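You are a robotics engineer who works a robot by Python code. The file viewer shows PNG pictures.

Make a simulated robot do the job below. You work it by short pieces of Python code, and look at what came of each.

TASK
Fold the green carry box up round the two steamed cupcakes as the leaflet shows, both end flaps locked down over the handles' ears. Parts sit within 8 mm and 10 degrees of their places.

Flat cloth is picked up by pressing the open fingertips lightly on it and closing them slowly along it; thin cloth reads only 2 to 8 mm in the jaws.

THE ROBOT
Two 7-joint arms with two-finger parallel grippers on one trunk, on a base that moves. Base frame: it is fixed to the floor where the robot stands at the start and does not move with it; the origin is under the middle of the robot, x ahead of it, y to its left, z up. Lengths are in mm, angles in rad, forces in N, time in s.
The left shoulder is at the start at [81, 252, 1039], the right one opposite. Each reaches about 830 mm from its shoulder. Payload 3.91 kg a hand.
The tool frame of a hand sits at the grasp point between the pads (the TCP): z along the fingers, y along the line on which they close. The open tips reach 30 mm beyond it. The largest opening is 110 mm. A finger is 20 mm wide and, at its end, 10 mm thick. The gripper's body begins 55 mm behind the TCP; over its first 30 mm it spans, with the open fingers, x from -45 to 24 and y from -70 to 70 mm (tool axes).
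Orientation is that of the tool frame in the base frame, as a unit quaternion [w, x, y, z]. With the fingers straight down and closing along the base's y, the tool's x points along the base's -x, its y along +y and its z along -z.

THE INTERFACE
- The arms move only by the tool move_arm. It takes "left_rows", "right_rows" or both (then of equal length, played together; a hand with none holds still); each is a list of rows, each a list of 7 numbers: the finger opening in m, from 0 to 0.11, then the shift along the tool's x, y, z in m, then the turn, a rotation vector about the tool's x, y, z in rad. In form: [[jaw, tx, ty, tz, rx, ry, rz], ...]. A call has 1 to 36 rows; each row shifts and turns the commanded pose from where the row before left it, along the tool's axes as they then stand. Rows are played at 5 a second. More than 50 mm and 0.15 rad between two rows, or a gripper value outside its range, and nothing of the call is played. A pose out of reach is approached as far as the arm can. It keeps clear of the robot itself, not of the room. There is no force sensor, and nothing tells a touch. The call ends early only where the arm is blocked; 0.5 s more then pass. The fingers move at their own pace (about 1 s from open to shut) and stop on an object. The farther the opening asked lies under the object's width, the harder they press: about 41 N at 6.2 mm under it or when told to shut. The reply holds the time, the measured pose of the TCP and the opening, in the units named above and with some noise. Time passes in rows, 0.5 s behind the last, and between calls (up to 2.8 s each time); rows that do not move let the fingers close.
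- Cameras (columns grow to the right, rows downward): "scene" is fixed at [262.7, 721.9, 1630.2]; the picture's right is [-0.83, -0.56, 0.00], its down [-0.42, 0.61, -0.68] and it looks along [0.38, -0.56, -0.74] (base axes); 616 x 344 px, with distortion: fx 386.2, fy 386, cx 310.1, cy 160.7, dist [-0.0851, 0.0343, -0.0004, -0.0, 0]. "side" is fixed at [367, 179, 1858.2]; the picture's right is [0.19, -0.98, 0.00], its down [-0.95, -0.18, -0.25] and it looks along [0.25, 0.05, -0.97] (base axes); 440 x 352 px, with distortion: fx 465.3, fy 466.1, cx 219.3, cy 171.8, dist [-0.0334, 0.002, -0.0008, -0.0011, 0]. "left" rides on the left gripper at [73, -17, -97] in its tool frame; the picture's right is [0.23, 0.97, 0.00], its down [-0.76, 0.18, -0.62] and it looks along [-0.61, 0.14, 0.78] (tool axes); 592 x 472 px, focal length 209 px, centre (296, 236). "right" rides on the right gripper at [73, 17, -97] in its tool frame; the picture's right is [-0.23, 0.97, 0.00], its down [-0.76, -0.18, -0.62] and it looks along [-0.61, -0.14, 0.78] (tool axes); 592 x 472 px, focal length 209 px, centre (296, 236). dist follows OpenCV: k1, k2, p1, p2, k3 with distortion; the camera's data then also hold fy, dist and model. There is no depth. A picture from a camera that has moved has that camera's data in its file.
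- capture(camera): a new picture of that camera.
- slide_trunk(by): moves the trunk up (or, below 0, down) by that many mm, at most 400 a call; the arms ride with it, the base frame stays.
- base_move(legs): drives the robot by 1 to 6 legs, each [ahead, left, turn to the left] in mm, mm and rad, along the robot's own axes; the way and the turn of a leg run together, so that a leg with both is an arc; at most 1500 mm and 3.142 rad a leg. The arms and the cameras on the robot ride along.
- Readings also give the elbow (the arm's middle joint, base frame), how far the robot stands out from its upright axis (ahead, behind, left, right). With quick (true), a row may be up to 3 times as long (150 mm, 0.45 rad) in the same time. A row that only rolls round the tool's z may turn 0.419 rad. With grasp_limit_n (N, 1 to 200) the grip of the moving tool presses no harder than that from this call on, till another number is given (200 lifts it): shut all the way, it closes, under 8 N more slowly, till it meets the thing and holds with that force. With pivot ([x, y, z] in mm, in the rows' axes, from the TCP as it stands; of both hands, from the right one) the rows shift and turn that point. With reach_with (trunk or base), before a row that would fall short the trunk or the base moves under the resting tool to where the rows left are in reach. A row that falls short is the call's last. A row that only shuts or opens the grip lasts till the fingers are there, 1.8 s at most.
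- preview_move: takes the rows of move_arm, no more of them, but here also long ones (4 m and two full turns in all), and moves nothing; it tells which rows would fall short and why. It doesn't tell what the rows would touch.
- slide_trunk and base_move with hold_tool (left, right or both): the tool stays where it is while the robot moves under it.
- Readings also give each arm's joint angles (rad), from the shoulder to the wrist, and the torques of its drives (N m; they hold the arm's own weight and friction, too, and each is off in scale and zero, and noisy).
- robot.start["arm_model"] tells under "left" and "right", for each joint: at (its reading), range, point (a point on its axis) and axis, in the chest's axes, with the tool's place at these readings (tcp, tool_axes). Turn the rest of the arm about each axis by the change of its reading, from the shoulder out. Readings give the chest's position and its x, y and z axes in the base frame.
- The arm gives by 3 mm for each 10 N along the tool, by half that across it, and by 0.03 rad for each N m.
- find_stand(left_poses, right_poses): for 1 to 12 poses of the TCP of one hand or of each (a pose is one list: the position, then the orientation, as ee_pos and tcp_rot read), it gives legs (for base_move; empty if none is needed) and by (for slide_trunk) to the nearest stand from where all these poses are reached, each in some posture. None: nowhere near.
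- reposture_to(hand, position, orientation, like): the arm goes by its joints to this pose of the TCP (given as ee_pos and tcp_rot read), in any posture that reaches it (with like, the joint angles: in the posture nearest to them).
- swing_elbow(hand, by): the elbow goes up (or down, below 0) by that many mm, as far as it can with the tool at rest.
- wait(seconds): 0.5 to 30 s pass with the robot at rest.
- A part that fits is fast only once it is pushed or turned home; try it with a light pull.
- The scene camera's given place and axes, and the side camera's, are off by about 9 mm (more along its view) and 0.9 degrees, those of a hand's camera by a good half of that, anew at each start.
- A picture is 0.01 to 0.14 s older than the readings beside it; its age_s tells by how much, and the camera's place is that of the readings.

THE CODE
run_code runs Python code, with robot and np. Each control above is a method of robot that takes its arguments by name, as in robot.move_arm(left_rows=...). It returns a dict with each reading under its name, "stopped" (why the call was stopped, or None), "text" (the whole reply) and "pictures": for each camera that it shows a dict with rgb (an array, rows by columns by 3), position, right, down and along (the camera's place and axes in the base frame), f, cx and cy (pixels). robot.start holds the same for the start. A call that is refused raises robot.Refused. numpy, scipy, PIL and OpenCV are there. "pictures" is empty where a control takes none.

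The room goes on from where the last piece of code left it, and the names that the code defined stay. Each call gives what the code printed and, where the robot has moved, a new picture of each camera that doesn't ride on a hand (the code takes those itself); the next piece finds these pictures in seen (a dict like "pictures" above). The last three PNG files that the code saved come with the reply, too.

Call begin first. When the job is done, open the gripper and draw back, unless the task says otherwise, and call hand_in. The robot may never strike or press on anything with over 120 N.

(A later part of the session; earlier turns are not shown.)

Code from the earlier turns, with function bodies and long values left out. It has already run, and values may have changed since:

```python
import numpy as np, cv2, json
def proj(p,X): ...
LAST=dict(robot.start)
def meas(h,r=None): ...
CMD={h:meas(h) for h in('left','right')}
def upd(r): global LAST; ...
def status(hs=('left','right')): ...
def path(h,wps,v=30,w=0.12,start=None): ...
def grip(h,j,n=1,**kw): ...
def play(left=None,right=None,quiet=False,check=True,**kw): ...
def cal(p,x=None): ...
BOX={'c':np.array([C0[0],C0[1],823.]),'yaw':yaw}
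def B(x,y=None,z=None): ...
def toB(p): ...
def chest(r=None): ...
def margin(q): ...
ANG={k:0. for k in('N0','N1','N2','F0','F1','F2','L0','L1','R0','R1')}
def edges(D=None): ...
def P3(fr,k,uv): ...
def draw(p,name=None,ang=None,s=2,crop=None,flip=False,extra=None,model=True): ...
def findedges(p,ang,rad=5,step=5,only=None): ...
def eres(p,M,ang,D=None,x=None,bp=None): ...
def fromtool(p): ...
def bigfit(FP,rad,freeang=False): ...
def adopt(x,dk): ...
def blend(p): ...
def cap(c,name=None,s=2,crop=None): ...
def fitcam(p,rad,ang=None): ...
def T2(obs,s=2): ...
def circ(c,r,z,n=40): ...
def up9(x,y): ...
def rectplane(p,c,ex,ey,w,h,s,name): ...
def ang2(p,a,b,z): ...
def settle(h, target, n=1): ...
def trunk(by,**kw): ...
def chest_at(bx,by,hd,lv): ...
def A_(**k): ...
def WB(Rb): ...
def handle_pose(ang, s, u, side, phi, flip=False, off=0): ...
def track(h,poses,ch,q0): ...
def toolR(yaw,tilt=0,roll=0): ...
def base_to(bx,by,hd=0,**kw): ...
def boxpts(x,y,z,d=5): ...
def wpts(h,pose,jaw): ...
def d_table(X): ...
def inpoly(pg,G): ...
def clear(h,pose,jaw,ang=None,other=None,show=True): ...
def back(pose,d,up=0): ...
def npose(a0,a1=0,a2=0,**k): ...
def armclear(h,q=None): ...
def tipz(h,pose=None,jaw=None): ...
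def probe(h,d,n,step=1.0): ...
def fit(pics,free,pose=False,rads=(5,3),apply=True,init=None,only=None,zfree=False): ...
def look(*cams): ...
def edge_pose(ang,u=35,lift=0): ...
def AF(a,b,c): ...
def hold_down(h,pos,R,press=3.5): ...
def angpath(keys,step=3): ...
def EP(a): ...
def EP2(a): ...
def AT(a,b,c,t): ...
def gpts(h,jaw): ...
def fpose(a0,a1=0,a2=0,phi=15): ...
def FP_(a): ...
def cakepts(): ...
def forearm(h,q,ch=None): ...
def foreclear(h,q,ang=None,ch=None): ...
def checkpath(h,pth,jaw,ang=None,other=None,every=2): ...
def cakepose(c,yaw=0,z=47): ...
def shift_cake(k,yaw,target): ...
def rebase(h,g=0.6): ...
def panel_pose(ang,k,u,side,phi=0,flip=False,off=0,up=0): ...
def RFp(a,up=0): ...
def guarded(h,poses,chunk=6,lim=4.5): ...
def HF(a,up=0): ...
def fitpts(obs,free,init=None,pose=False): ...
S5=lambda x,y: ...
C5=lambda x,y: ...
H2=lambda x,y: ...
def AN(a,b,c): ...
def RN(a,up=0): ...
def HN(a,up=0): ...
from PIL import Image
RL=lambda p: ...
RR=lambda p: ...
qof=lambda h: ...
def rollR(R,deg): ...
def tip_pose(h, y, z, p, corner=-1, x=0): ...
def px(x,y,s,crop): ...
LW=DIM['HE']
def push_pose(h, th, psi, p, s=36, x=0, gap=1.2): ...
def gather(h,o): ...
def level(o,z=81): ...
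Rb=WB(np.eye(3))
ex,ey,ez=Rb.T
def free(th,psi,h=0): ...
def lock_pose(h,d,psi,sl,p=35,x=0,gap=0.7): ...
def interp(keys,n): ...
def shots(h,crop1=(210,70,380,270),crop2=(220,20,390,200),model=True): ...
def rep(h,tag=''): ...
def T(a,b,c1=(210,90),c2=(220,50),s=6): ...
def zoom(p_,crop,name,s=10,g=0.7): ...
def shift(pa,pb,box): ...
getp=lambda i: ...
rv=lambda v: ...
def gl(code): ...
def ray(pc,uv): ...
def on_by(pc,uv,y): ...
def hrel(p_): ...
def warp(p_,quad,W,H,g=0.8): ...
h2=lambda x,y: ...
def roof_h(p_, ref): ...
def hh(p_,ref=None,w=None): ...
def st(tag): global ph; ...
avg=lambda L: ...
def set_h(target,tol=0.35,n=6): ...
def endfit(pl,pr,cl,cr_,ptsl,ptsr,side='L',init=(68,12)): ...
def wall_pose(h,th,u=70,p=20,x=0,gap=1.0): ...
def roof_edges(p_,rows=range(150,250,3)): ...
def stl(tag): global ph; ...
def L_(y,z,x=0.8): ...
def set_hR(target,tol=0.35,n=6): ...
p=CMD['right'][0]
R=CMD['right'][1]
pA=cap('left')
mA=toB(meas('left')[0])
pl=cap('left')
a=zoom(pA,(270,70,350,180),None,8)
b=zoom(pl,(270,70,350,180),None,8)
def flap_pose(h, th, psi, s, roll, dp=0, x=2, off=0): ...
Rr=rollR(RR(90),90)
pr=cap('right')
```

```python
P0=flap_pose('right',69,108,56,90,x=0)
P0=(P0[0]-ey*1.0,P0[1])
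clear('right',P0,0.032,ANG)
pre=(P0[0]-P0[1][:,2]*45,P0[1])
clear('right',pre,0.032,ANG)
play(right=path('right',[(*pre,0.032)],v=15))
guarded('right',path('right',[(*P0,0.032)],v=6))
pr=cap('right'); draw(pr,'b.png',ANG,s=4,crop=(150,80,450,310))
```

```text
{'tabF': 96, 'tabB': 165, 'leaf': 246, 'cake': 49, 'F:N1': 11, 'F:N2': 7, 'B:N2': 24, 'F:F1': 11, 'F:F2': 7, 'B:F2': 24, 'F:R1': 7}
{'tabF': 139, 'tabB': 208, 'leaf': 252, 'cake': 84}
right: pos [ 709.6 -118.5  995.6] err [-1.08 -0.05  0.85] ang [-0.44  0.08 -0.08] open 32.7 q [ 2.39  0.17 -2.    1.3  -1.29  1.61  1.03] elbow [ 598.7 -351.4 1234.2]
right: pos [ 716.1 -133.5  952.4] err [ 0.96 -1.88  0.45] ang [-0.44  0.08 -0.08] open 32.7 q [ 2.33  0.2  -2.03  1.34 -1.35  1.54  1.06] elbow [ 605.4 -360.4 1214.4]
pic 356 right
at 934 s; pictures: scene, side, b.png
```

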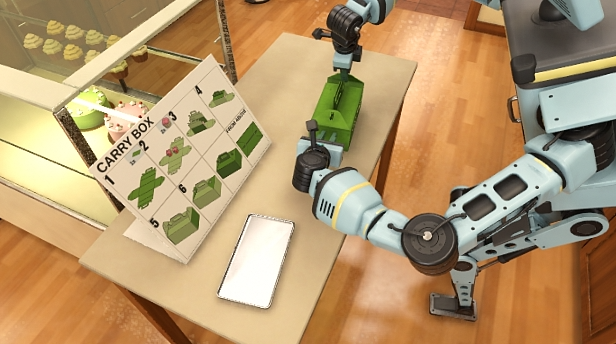

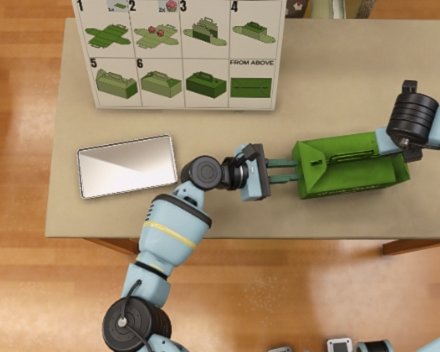

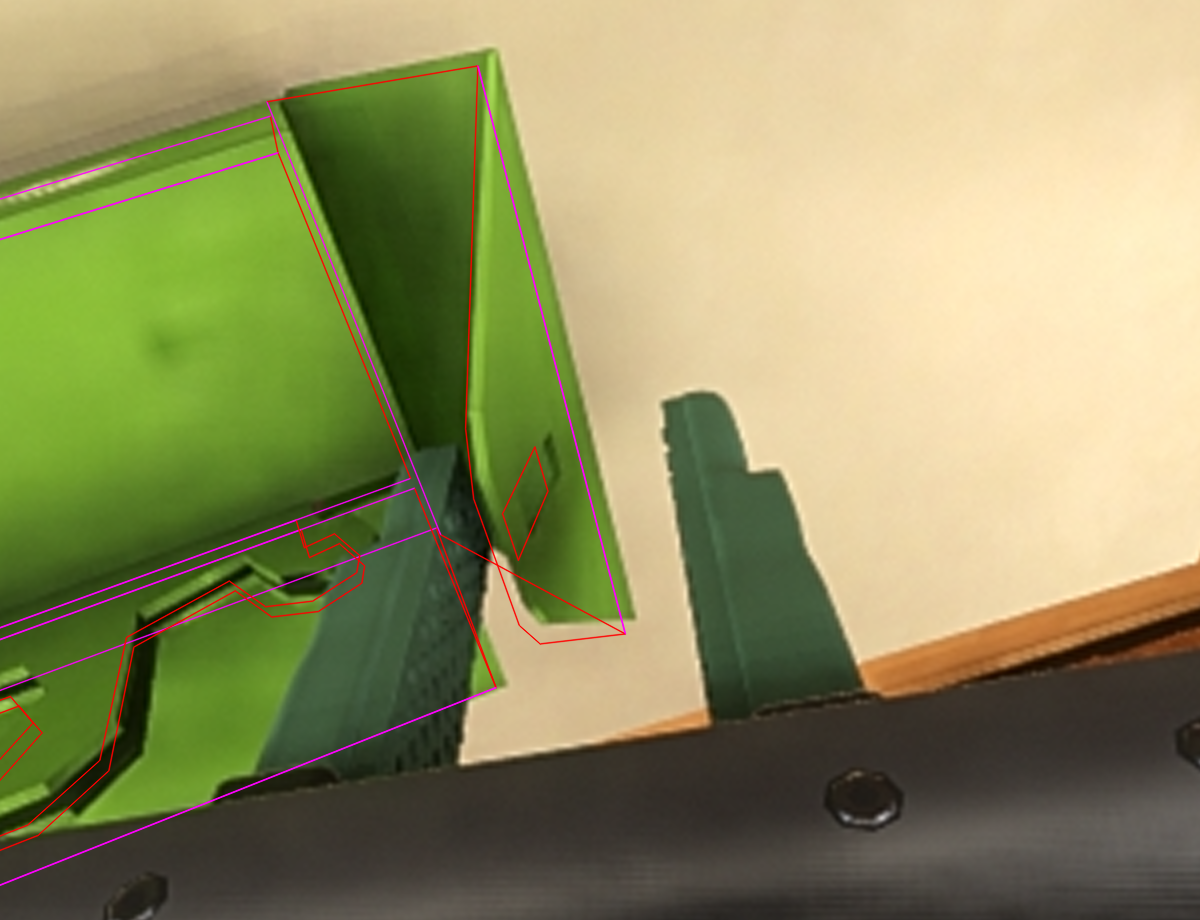

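```python
BOX['c']=BOX['c']-ey*1.5+ex*0.8
P0=flap_pose('right',69,108,56,90,x=0)
play(right=[(*P0,j) for j in (0.026,0.02,0.014,0.009,0.005,0.005)],grasp_limit_n=10)
seq=[(*flap_pose('right',th,ps_,56,90,x=0),0.005) for th,ps_ in interp([(69,108),(72,72)],10)]
guarded('right',seq,chunk=5)
upd(robot.wait(seconds=2))
pr=cap('right'); draw(pr,'b.png',A_(R0=72,R1=5),s=4,crop=(150,50,450,310))
pl=cap('left'); zoom(pl,(240,0,400,200),'a.png',5)
```

```text
right: pos [ 715.8 -133.1  952.4] err [-0.25 -1.26  0.45] ang [-0.44  0.08 -0.08] open 6.8 q [ 2.33  0.2  -2.03  1.34 -1.35  1.54  1.05] elbow [ 605.4 -360.4 1214.4]
right: pos [ 726.7 -164.5  956.7] err [ 0.87 -3.79  3.28] ang [-0.16 -0.03 -0.29] open 6.0 q [ 2.21  0.62 -1.81  1.54 -1.23  1.19  0.85] elbow [ 612.5 -493.8 1174.3]
Traceback (most recent call last):
  File "code165", line 5, in <module>
    guarded('right',seq,chunk=5)
    ~~~~~~~^^^^^^^^^^^^^^^^^^^^^
  File "code74", line 5, in guarded
    if np.linalg.norm(e)>lim: status((h,)); raise Short('tracking error %s at row %d'%(e,i+chunk))
                                            ^^^^^^^^^^^^^^^^^^^^^^^^^^^^^^^^^^^^^^^^^^^^^^^^^^^^^^
Short: tracking error [ 0.87 -3.79  3.28] at row 10
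at 939 s; pictures: scene, side
```

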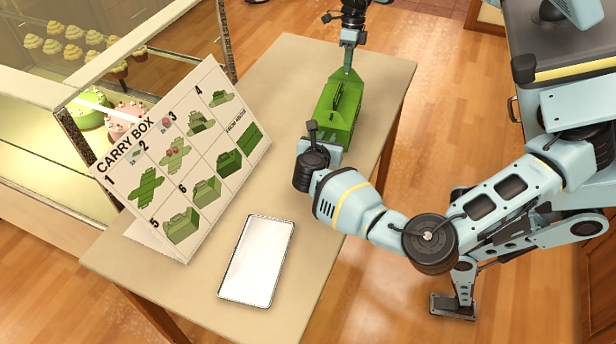

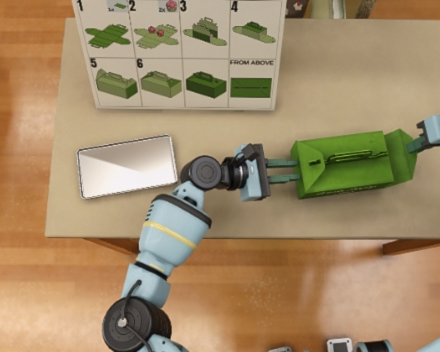

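```python
status()
pr=cap('right'); draw(pr,'b.png',A_(R0=70,R1=10),s=4,crop=(150,50,450,310))
pl=cap('left'); draw(pl,'a.png',A_(R0=70,R1=10),s=5,crop=(180,0,420,260))
print(LAST['text'] if 'text' in LAST else '')
```

```text
left: pos [637.4  93.8 891.4] err [-0.83 -1.17 -0.05] ang [ 0.46 -0.18 -0.04] open 19.9 q [ 1.48  0.72 -1.2   1.37  2.38 -0.99  1.68] elbow [ 278.7  310.5 1001.6]
right: pos [ 726.7 -164.5  956.7] err [ 0.87 -3.79  3.28] ang [-0.16 -0.03 -0.29] open 6.0 q [ 2.21  0.62 -1.81  1.54 -1.23  1.19  0.85] elbow [ 612.5 -493.8 1174.3]
pic 357 right
pic 358 left
t: 938.7
left_ee_pos: [637.4, 93.8, 891.4]
left_tcp_rot: [0.331, 0.666, -0.48, 0.465]
left_opening: 19.9
left_joint angles: [1.477, 0.724, -1.199, 1.37, 2.384, -0.988, 1.677]
left_joint torques: [16.87, 1.96, 7.27, 3.19, 0.87, 0.18, -0.01]
left_elbow: [278.7, 310.5, 1001.6]
right_ee_pos: [726.7, -164.5, 956.7]
right_tcp_rot: [-0.153, 0.975, 0.158, -0.025]
right_opening: 6.0
right_joint angles: [2.208, 0.623, -1.81, 1.539, -1.225, 1.194, 0.85]
right_joint torques: [16.66, -2.1, 6.88, -0.54, 0.58, -0.43, -0.19]
right_elbow: [612.5, -493.8, 1174.3]
right joints allow a turn about the tool's z of: [2.443, -3.84]
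trunk travel left (down, up): [-396.0, 118.0]
robot x, y, heading: [147.2, -212.2, 0.331]
stands out: [664.0, 292.0, 528.0, 498.0]
chest position: [188.7, -195.1, 1142.8]
chest axes: [[0.8417, 0.2924, -0.4539], [-0.3281, 0.9446, 0.0002], [0.4288, 0.1488, 0.891]]
at 939 s; pictures: b.png, a.png
```

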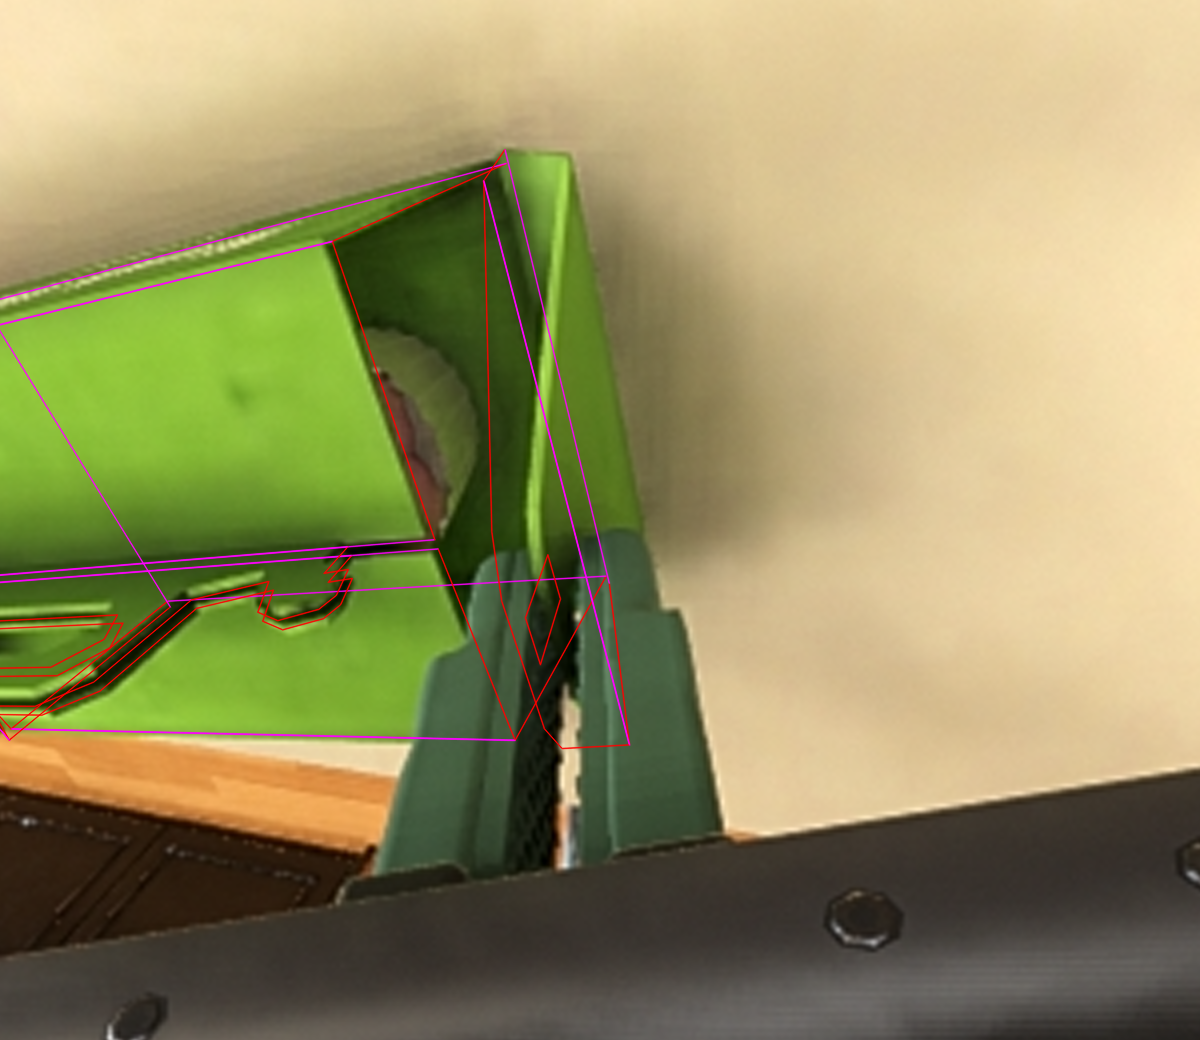

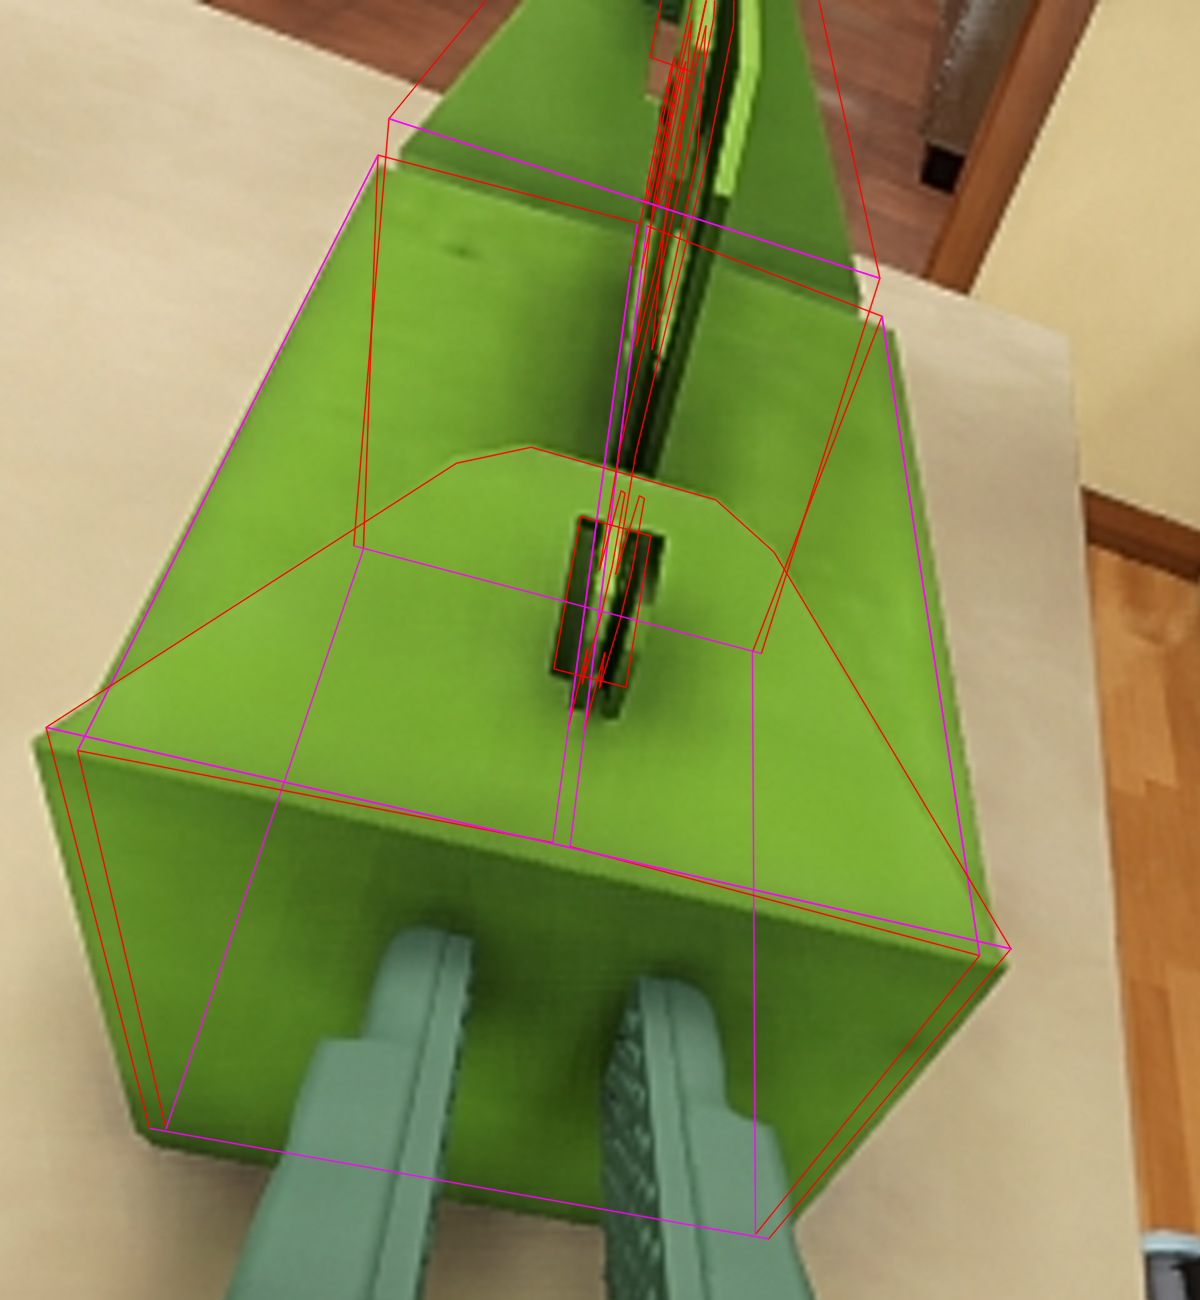

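```python
rebase('right',0.8)
P1=flap_pose('right',70,76,48,90,x=0)
clear('right',P1,0.006,A_(R0=70,R1=6))
play(right=path('right',[(*P1,0.008)],v=3))
grip('right',0,4,grasp_limit_n=15)
upd(robot.wait(seconds=1))
pr=cap('right'); draw(pr,'b.png',A_(R0=70,R1=6),s=4,crop=(150,50,450,310))
pl=cap('left'); draw(pl,'a.png',A_(R0=70,R1=6),s=5,crop=(180,0,420,260))
```

```text
{'tabF': 94, 'tabB': 164, 'leaf': 292, 'cake': 67, 'F:R0': 18, 'F:R1': 3}
right: pos [ 723.7 -157.4  945.6] err [-1.19  0.54 -0.18] ang [-0.49 -0.05 -0.03] open 10.8 q [ 2.21  0.57 -1.84  1.52 -1.26  1.22  0.89] elbow [ 614.2 -478.3 1177.3]
right: pos [ 724.2 -157.8  945.7] err [-0.69  0.14 -0.08] ang [-0.6  -0.06 -0.14] open 9.9 q [ 2.21  0.57 -1.84  1.52 -1.26  1.22  0.89] elbow [ 614.2 -478.3 1177.3]
pic 359 right
pic 360 left
at 942 s; pictures: scene, side, b.png, a.png
```

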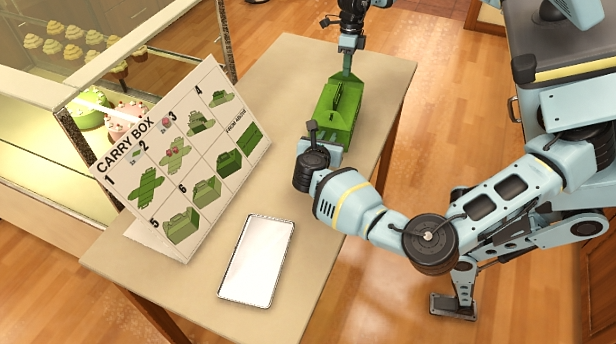

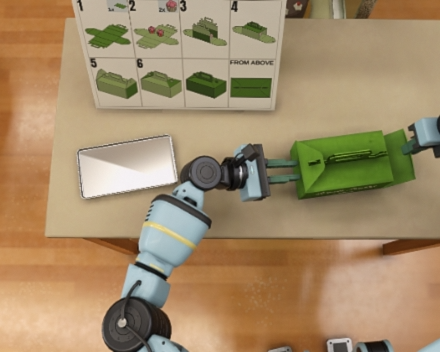

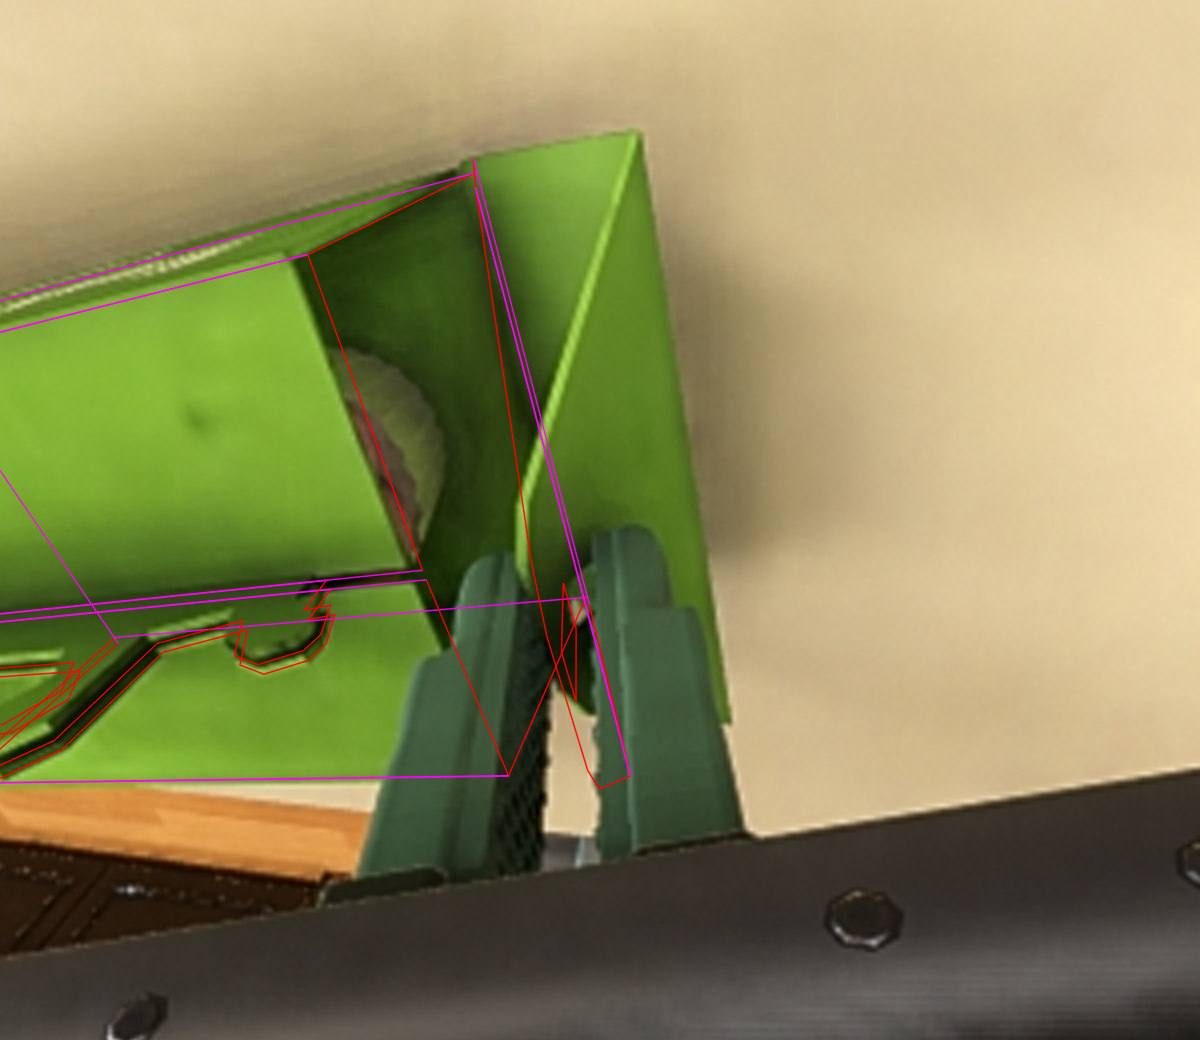

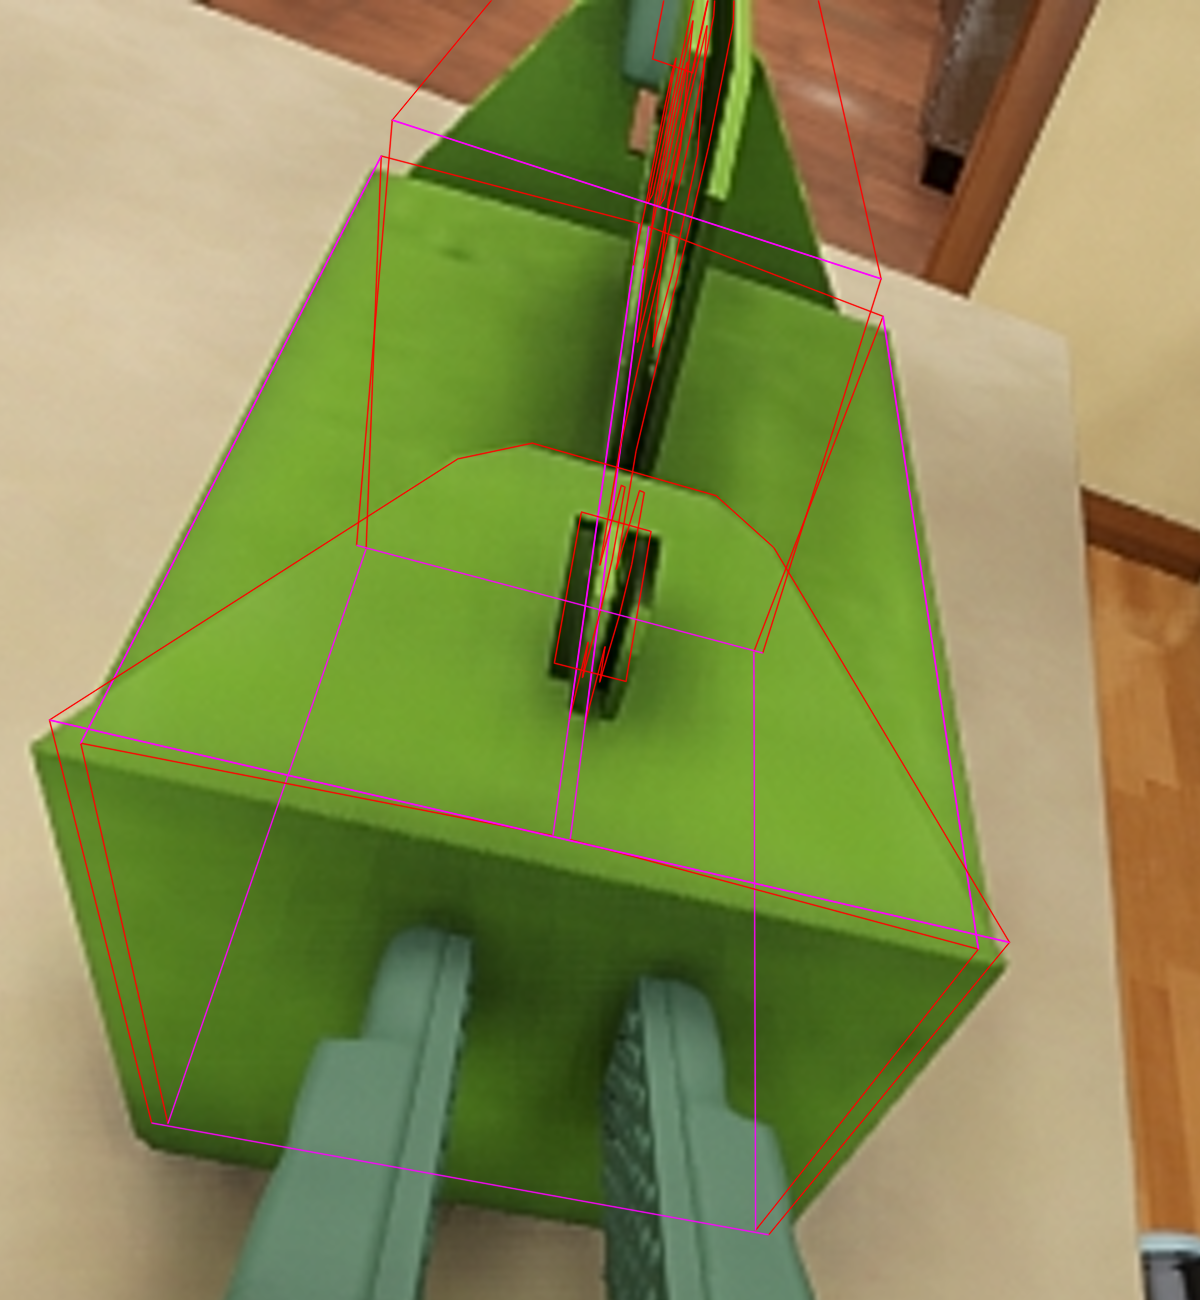

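```python
p,R=CMD['right']
play(right=[(p+ez*2+ey*1,R,0.016),(p+ez*5+ey*4,R,0.024),(p+ez*9+ey*8,R,0.032),(p+ez*14+ey*12,R,0.04)],grasp_limit_n=30)
P0=flap_pose('right',67,112,95,90,x=0)
play(right=path('right',[(B(0,-118,170),rollR(RR(90),90),0.04),(*P0,0.04)],v=10))
pr=cap('right'); draw(pr,'b.png',A_(R0=67,R1=53),s=4,crop=(150,50,450,310))
pl=cap('left'); draw(pl,'a.png',A_(R0=67,R1=53),s=5,crop=(180,0,420,260))
```

```text
right: pos [ 720.2 -143.   958.1] err [-0.84  3.57 -1.68] ang [-0.32  0.32  0.01] open 39.6 q [ 2.23  0.54 -1.82  1.51 -1.25  1.24  0.91] elbow [ 617.9 -465.5 1181.8]
right: pos [ 710.2 -114.9  983. ] err [-0.86  2.19 -2.68] ang [-0.1   0.18 -0.22] open 39.6 q [ 2.35  0.12 -2.    1.26 -1.34  1.64  1.05] elbow [ 595.8 -332.5 1225.9]
pic 361 right
pic 362 left
at 945 s; pictures: scene, side, b.png, a.png
```

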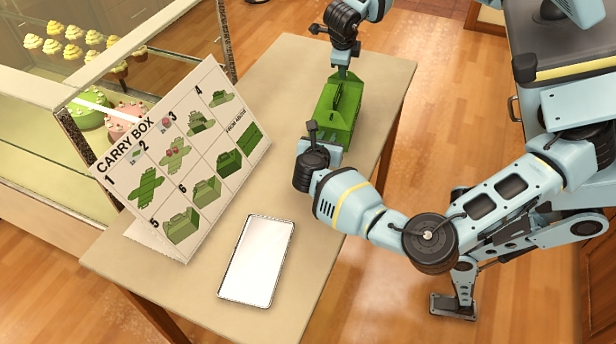

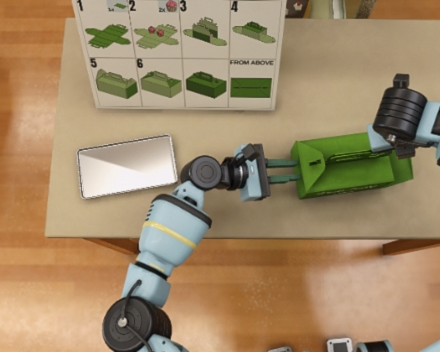

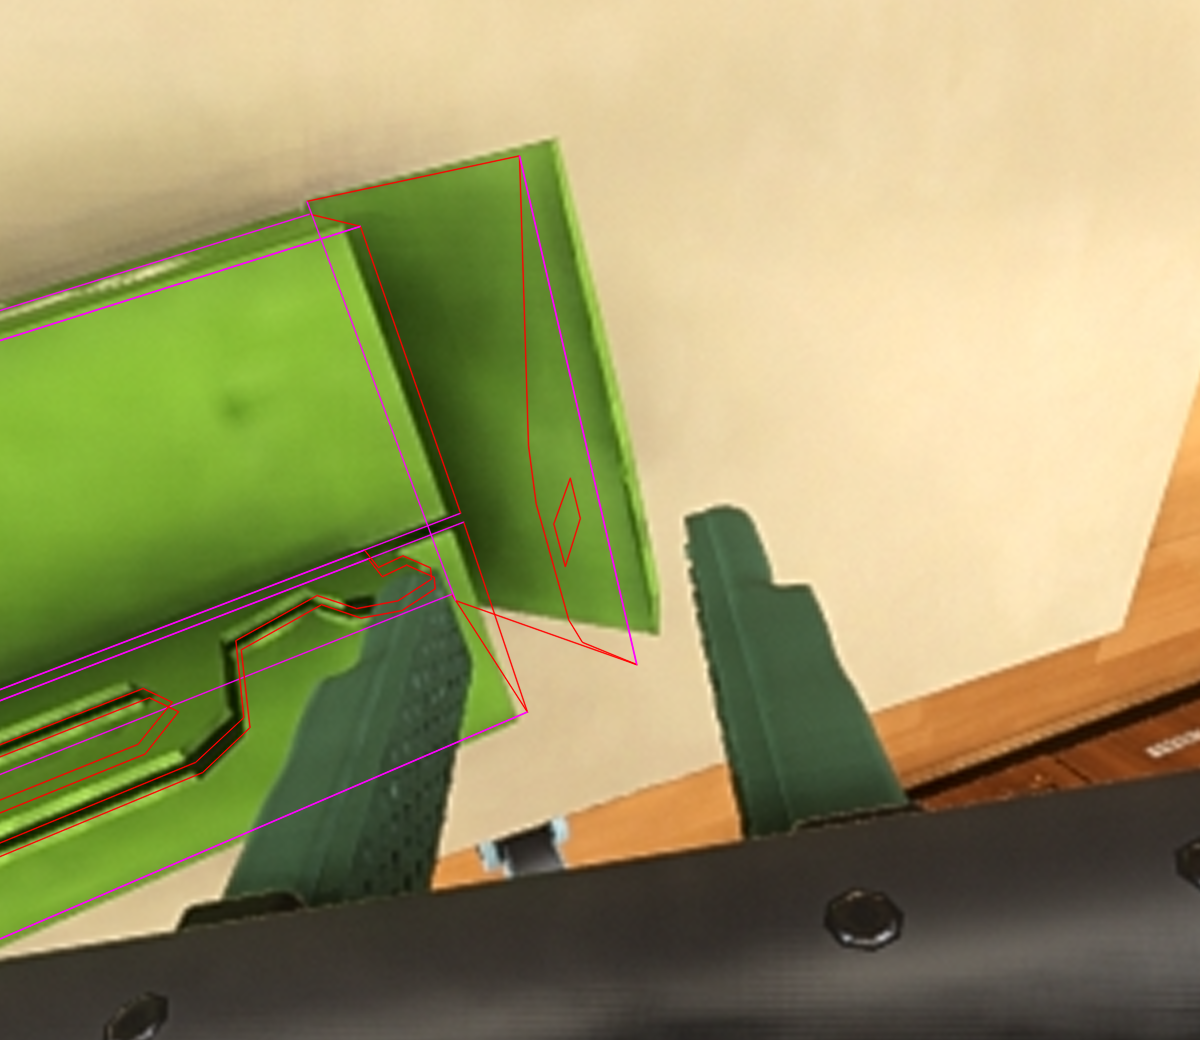

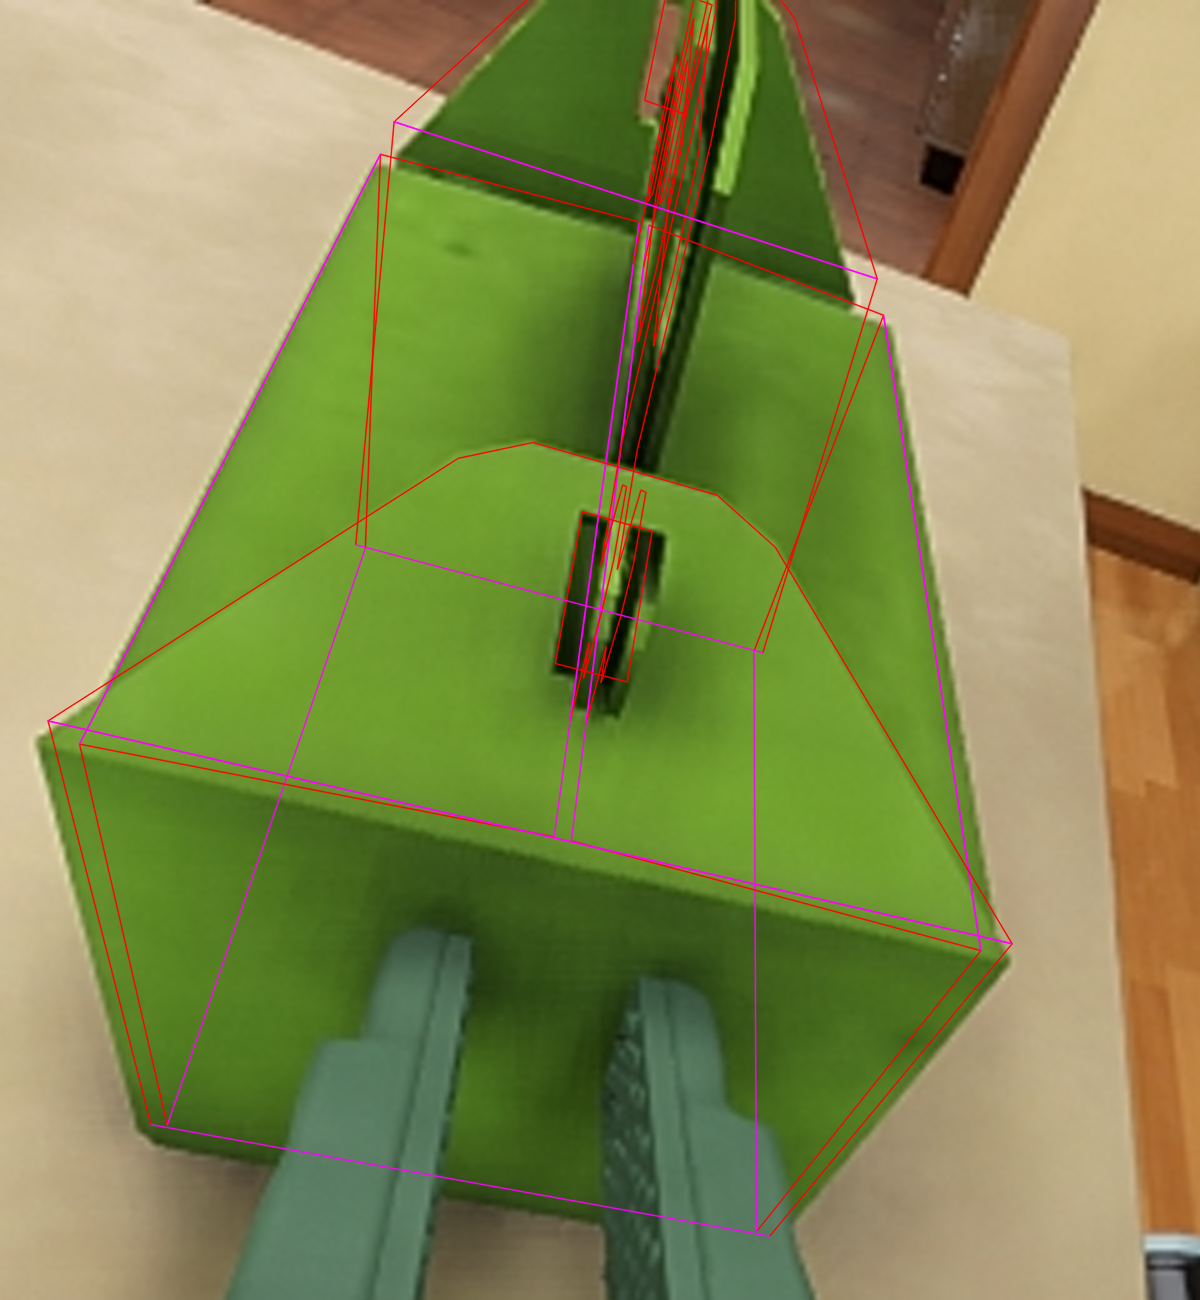

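```python
rebase('right',0.8)
crop=(150,50,450,310); c=cal(pr); print('cam',toB(c['position']))
from scipy.optimize import least_squares
obs=[((1,58.2),px(557,138,4,crop)),((1,-58.2),px(660,633,4,crop))]
def f(x):
    th=np.radians(x[0]); r=[]
    for (k,v),uv in obs:
        X=B(x[1]+v,-(95+x[2]+LW*np.cos(th)),LW*np.sin(th)); r+=list(np.array(proj(c,X)).ravel()[:2]-np.array(uv))
    for X,uv in [((55.5,-94.5,82),px(346,227,4,crop)),((-55.5,-94.5,82),px(518,718,4,crop))]:
        r+=list(np.array(proj(c,B(X[0]+x[1],X[1]-x[2],X[2]))).ravel()[:2]-np.array(uv))
    return r
s_=least_squares(f,[60,0,0]); print(s_.x,np.round(s_.fun,1))
th=np.radians(s_.x[0]); cb=toB(c['position']); print('flap abs',np.degrees(np.arctan2(cb[2]-LW*np.sin(th),-cb[1]-(95+s_.x[2]+LW*np.cos(th)))))
ps=cap('side'); draw(ps,'c.png',A_(R0=60,R1=50),s=8,crop=(280,100,440,220))
```

```text
cam [ 67.96 -69.8  259.09]
[56.22  0.5  -2.75] [ 0.4 -0.2  0.   0.7 -0.3  0.1 -0.1 -0.5]
flap abs 109.99218674045646
pic 363 side
at 945 s; pictures: c.png
```

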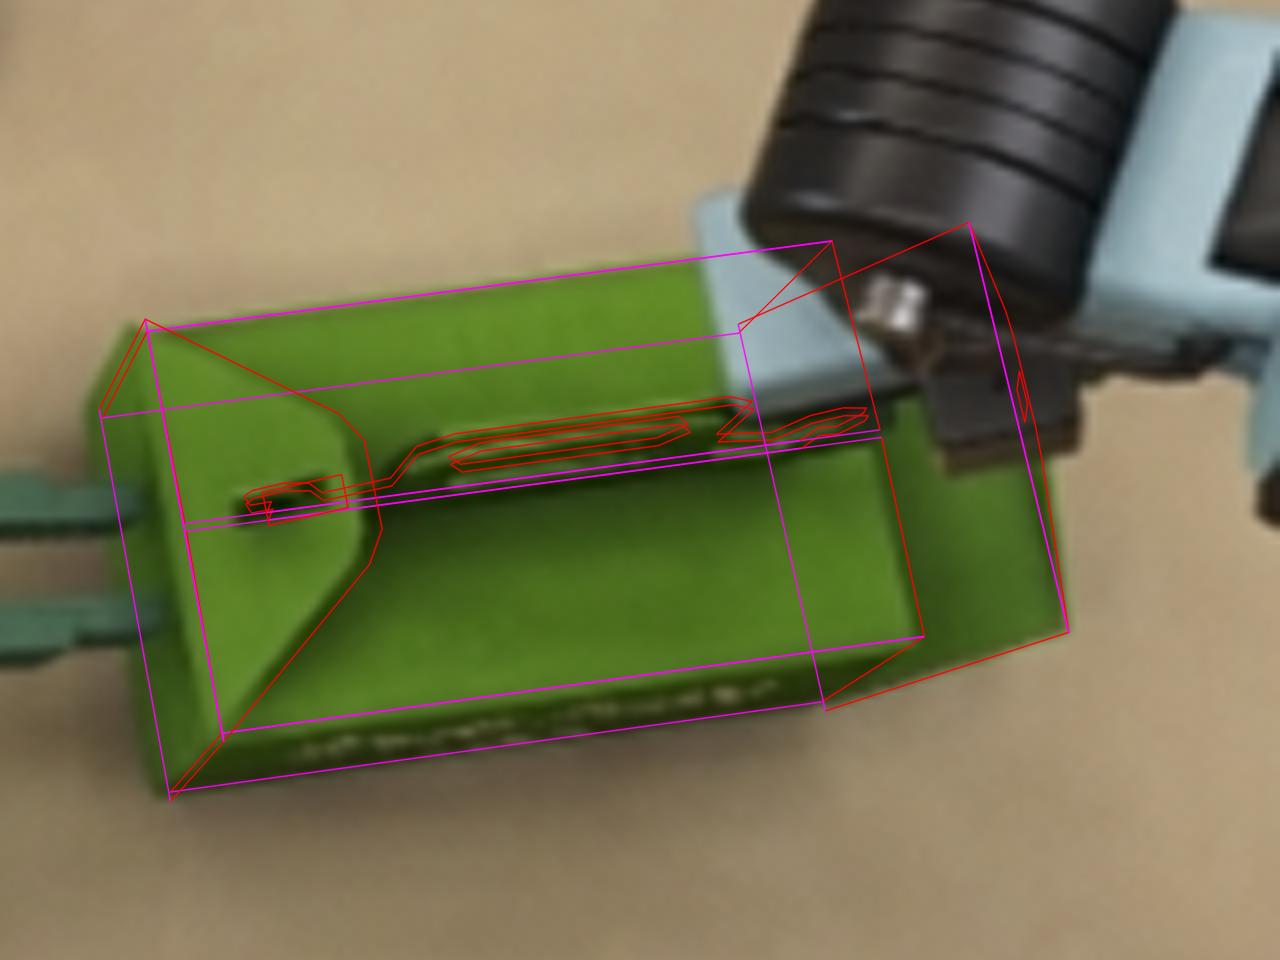

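```python
BOX['c']=BOX['c']+ey*2.0-ex*0.3
ANG.update(R0=56.5,R1=53.5)
P0=flap_pose('right',56.5,110,46,90,x=0)
clear('right',P0,0.024,ANG)
play(right=path('right',[(*flap_pose('right',56.5,110,90,90,x=0),0.024)],v=10))
rebase('right',0.5)
play(right=path('right',[(*P0,0.024)],v=6))
pr=cap('right'); draw(pr,'b.png',ANG,s=4,crop=(150,50,450,310))
```

```text
{'tabF': 79, 'tabB': 144, 'leaf': 248, 'cake': 53, 'F:N1': 17, 'F:N2': 16, 'B:N2': 10, 'F:F1': 17, 'F:F2': 16, 'B:F2': 10, 'F:R1': 12}
right: pos [ 717.1 -133.3  975.2] err [ 1.1  -0.68  0.27] ang [-0.1   0.2  -0.27] open 24.2 q [ 2.34  0.19 -2.01  1.32 -1.35  1.6   1.04] elbow [ 600.9 -352.6 1222.6]
right: pos [ 720.5 -145.   932.9] err [-0.32  1.87 -0.68] ang [-0.1   0.2  -0.27] open 24.2 q [ 2.29  0.22 -2.04  1.35 -1.41  1.54  1.06] elbow [ 607.1 -361.8 1204.5]
pic 364 right
at 949 s; pictures: scene, side, b.png
```

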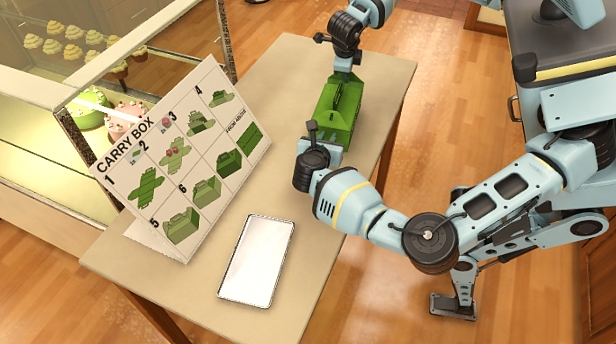

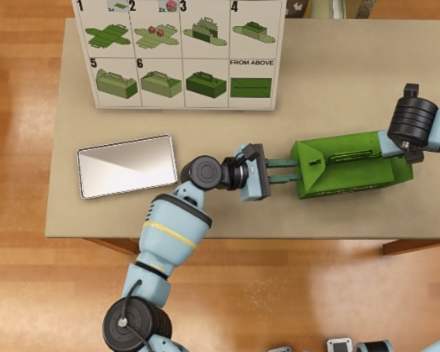

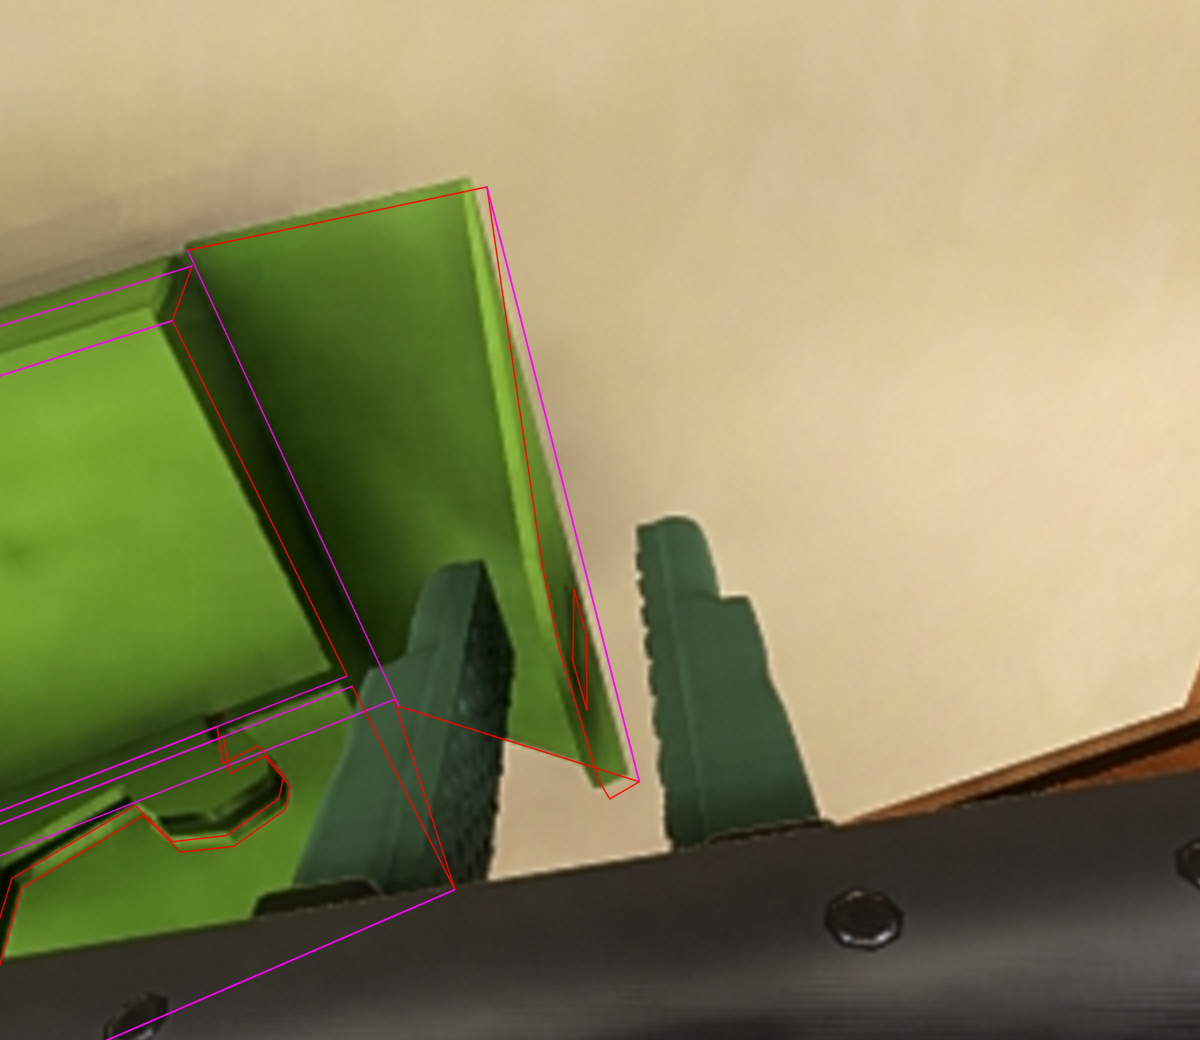

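```python
BOX['c']=BOX['c']+ey*1.0
rebase('right',0.4)
P0=flap_pose('right',56.5,110,46,90,x=0)
play(right=[(*P0,j) for j in (0.02,0.015,0.01,0.006)],quiet=True)
grip('right',0,3,grasp_limit_n=25)
seq=[(*flap_pose('right',th,ps_,46.5,90,x=0),0) for th,ps_ in interp([(56.5,110),(68,98)],6)]
guarded('right',seq,chunk=6,lim=5.5)
pr=cap('right'); draw(pr,'a.png',A_(R0=68,R1=30),s=4,crop=(150,50,450,310))
seq=[(*flap_pose('right',th,ps_,47,90,x=0),0) for th,ps_ in interp([(68,98),(77,83)],7)]
guarded('right',seq,chunk=7,lim=5.5)
pr=cap('right'); draw(pr,'b.png',A_(R0=77,R1=6),s=4,crop=(150,50,450,310))
pl=cap('left'); draw(pl,'c.png',A_(R0=77,R1=6),s=5,crop=(180,0,420,260))
```

```text
right: pos [ 720.5 -145.1  932.9] err [-0.    0.82 -0.68] ang [-0.08  0.08 -0.25] open 1.6 q [ 2.28  0.22 -2.04  1.35 -1.41  1.54  1.06] elbow [ 607.1 -361.8 1204.5]
right: pos [ 719.  -142.1  943.7] err [ 0.28 -1.46 -0.51] ang [-0.29  0.21 -0.14] open 1.6 q [ 2.29  0.32 -1.98  1.42 -1.35  1.42  1.03] elbow [ 612.9 -399.7 1205.3]
pic 365 right
right: pos [ 717.9 -139.8  949.5] err [-0.71  0.54  0.74] ang [-0.07  0.24 -0.12] open 1.6 q [ 2.24  0.47 -1.88  1.48 -1.29  1.28  0.96] elbow [ 615.3 -449.6 1194. ]
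pic 366 right
pic 367 left
at 955 s; pictures: scene, side, a.png, b.png, c.png
```

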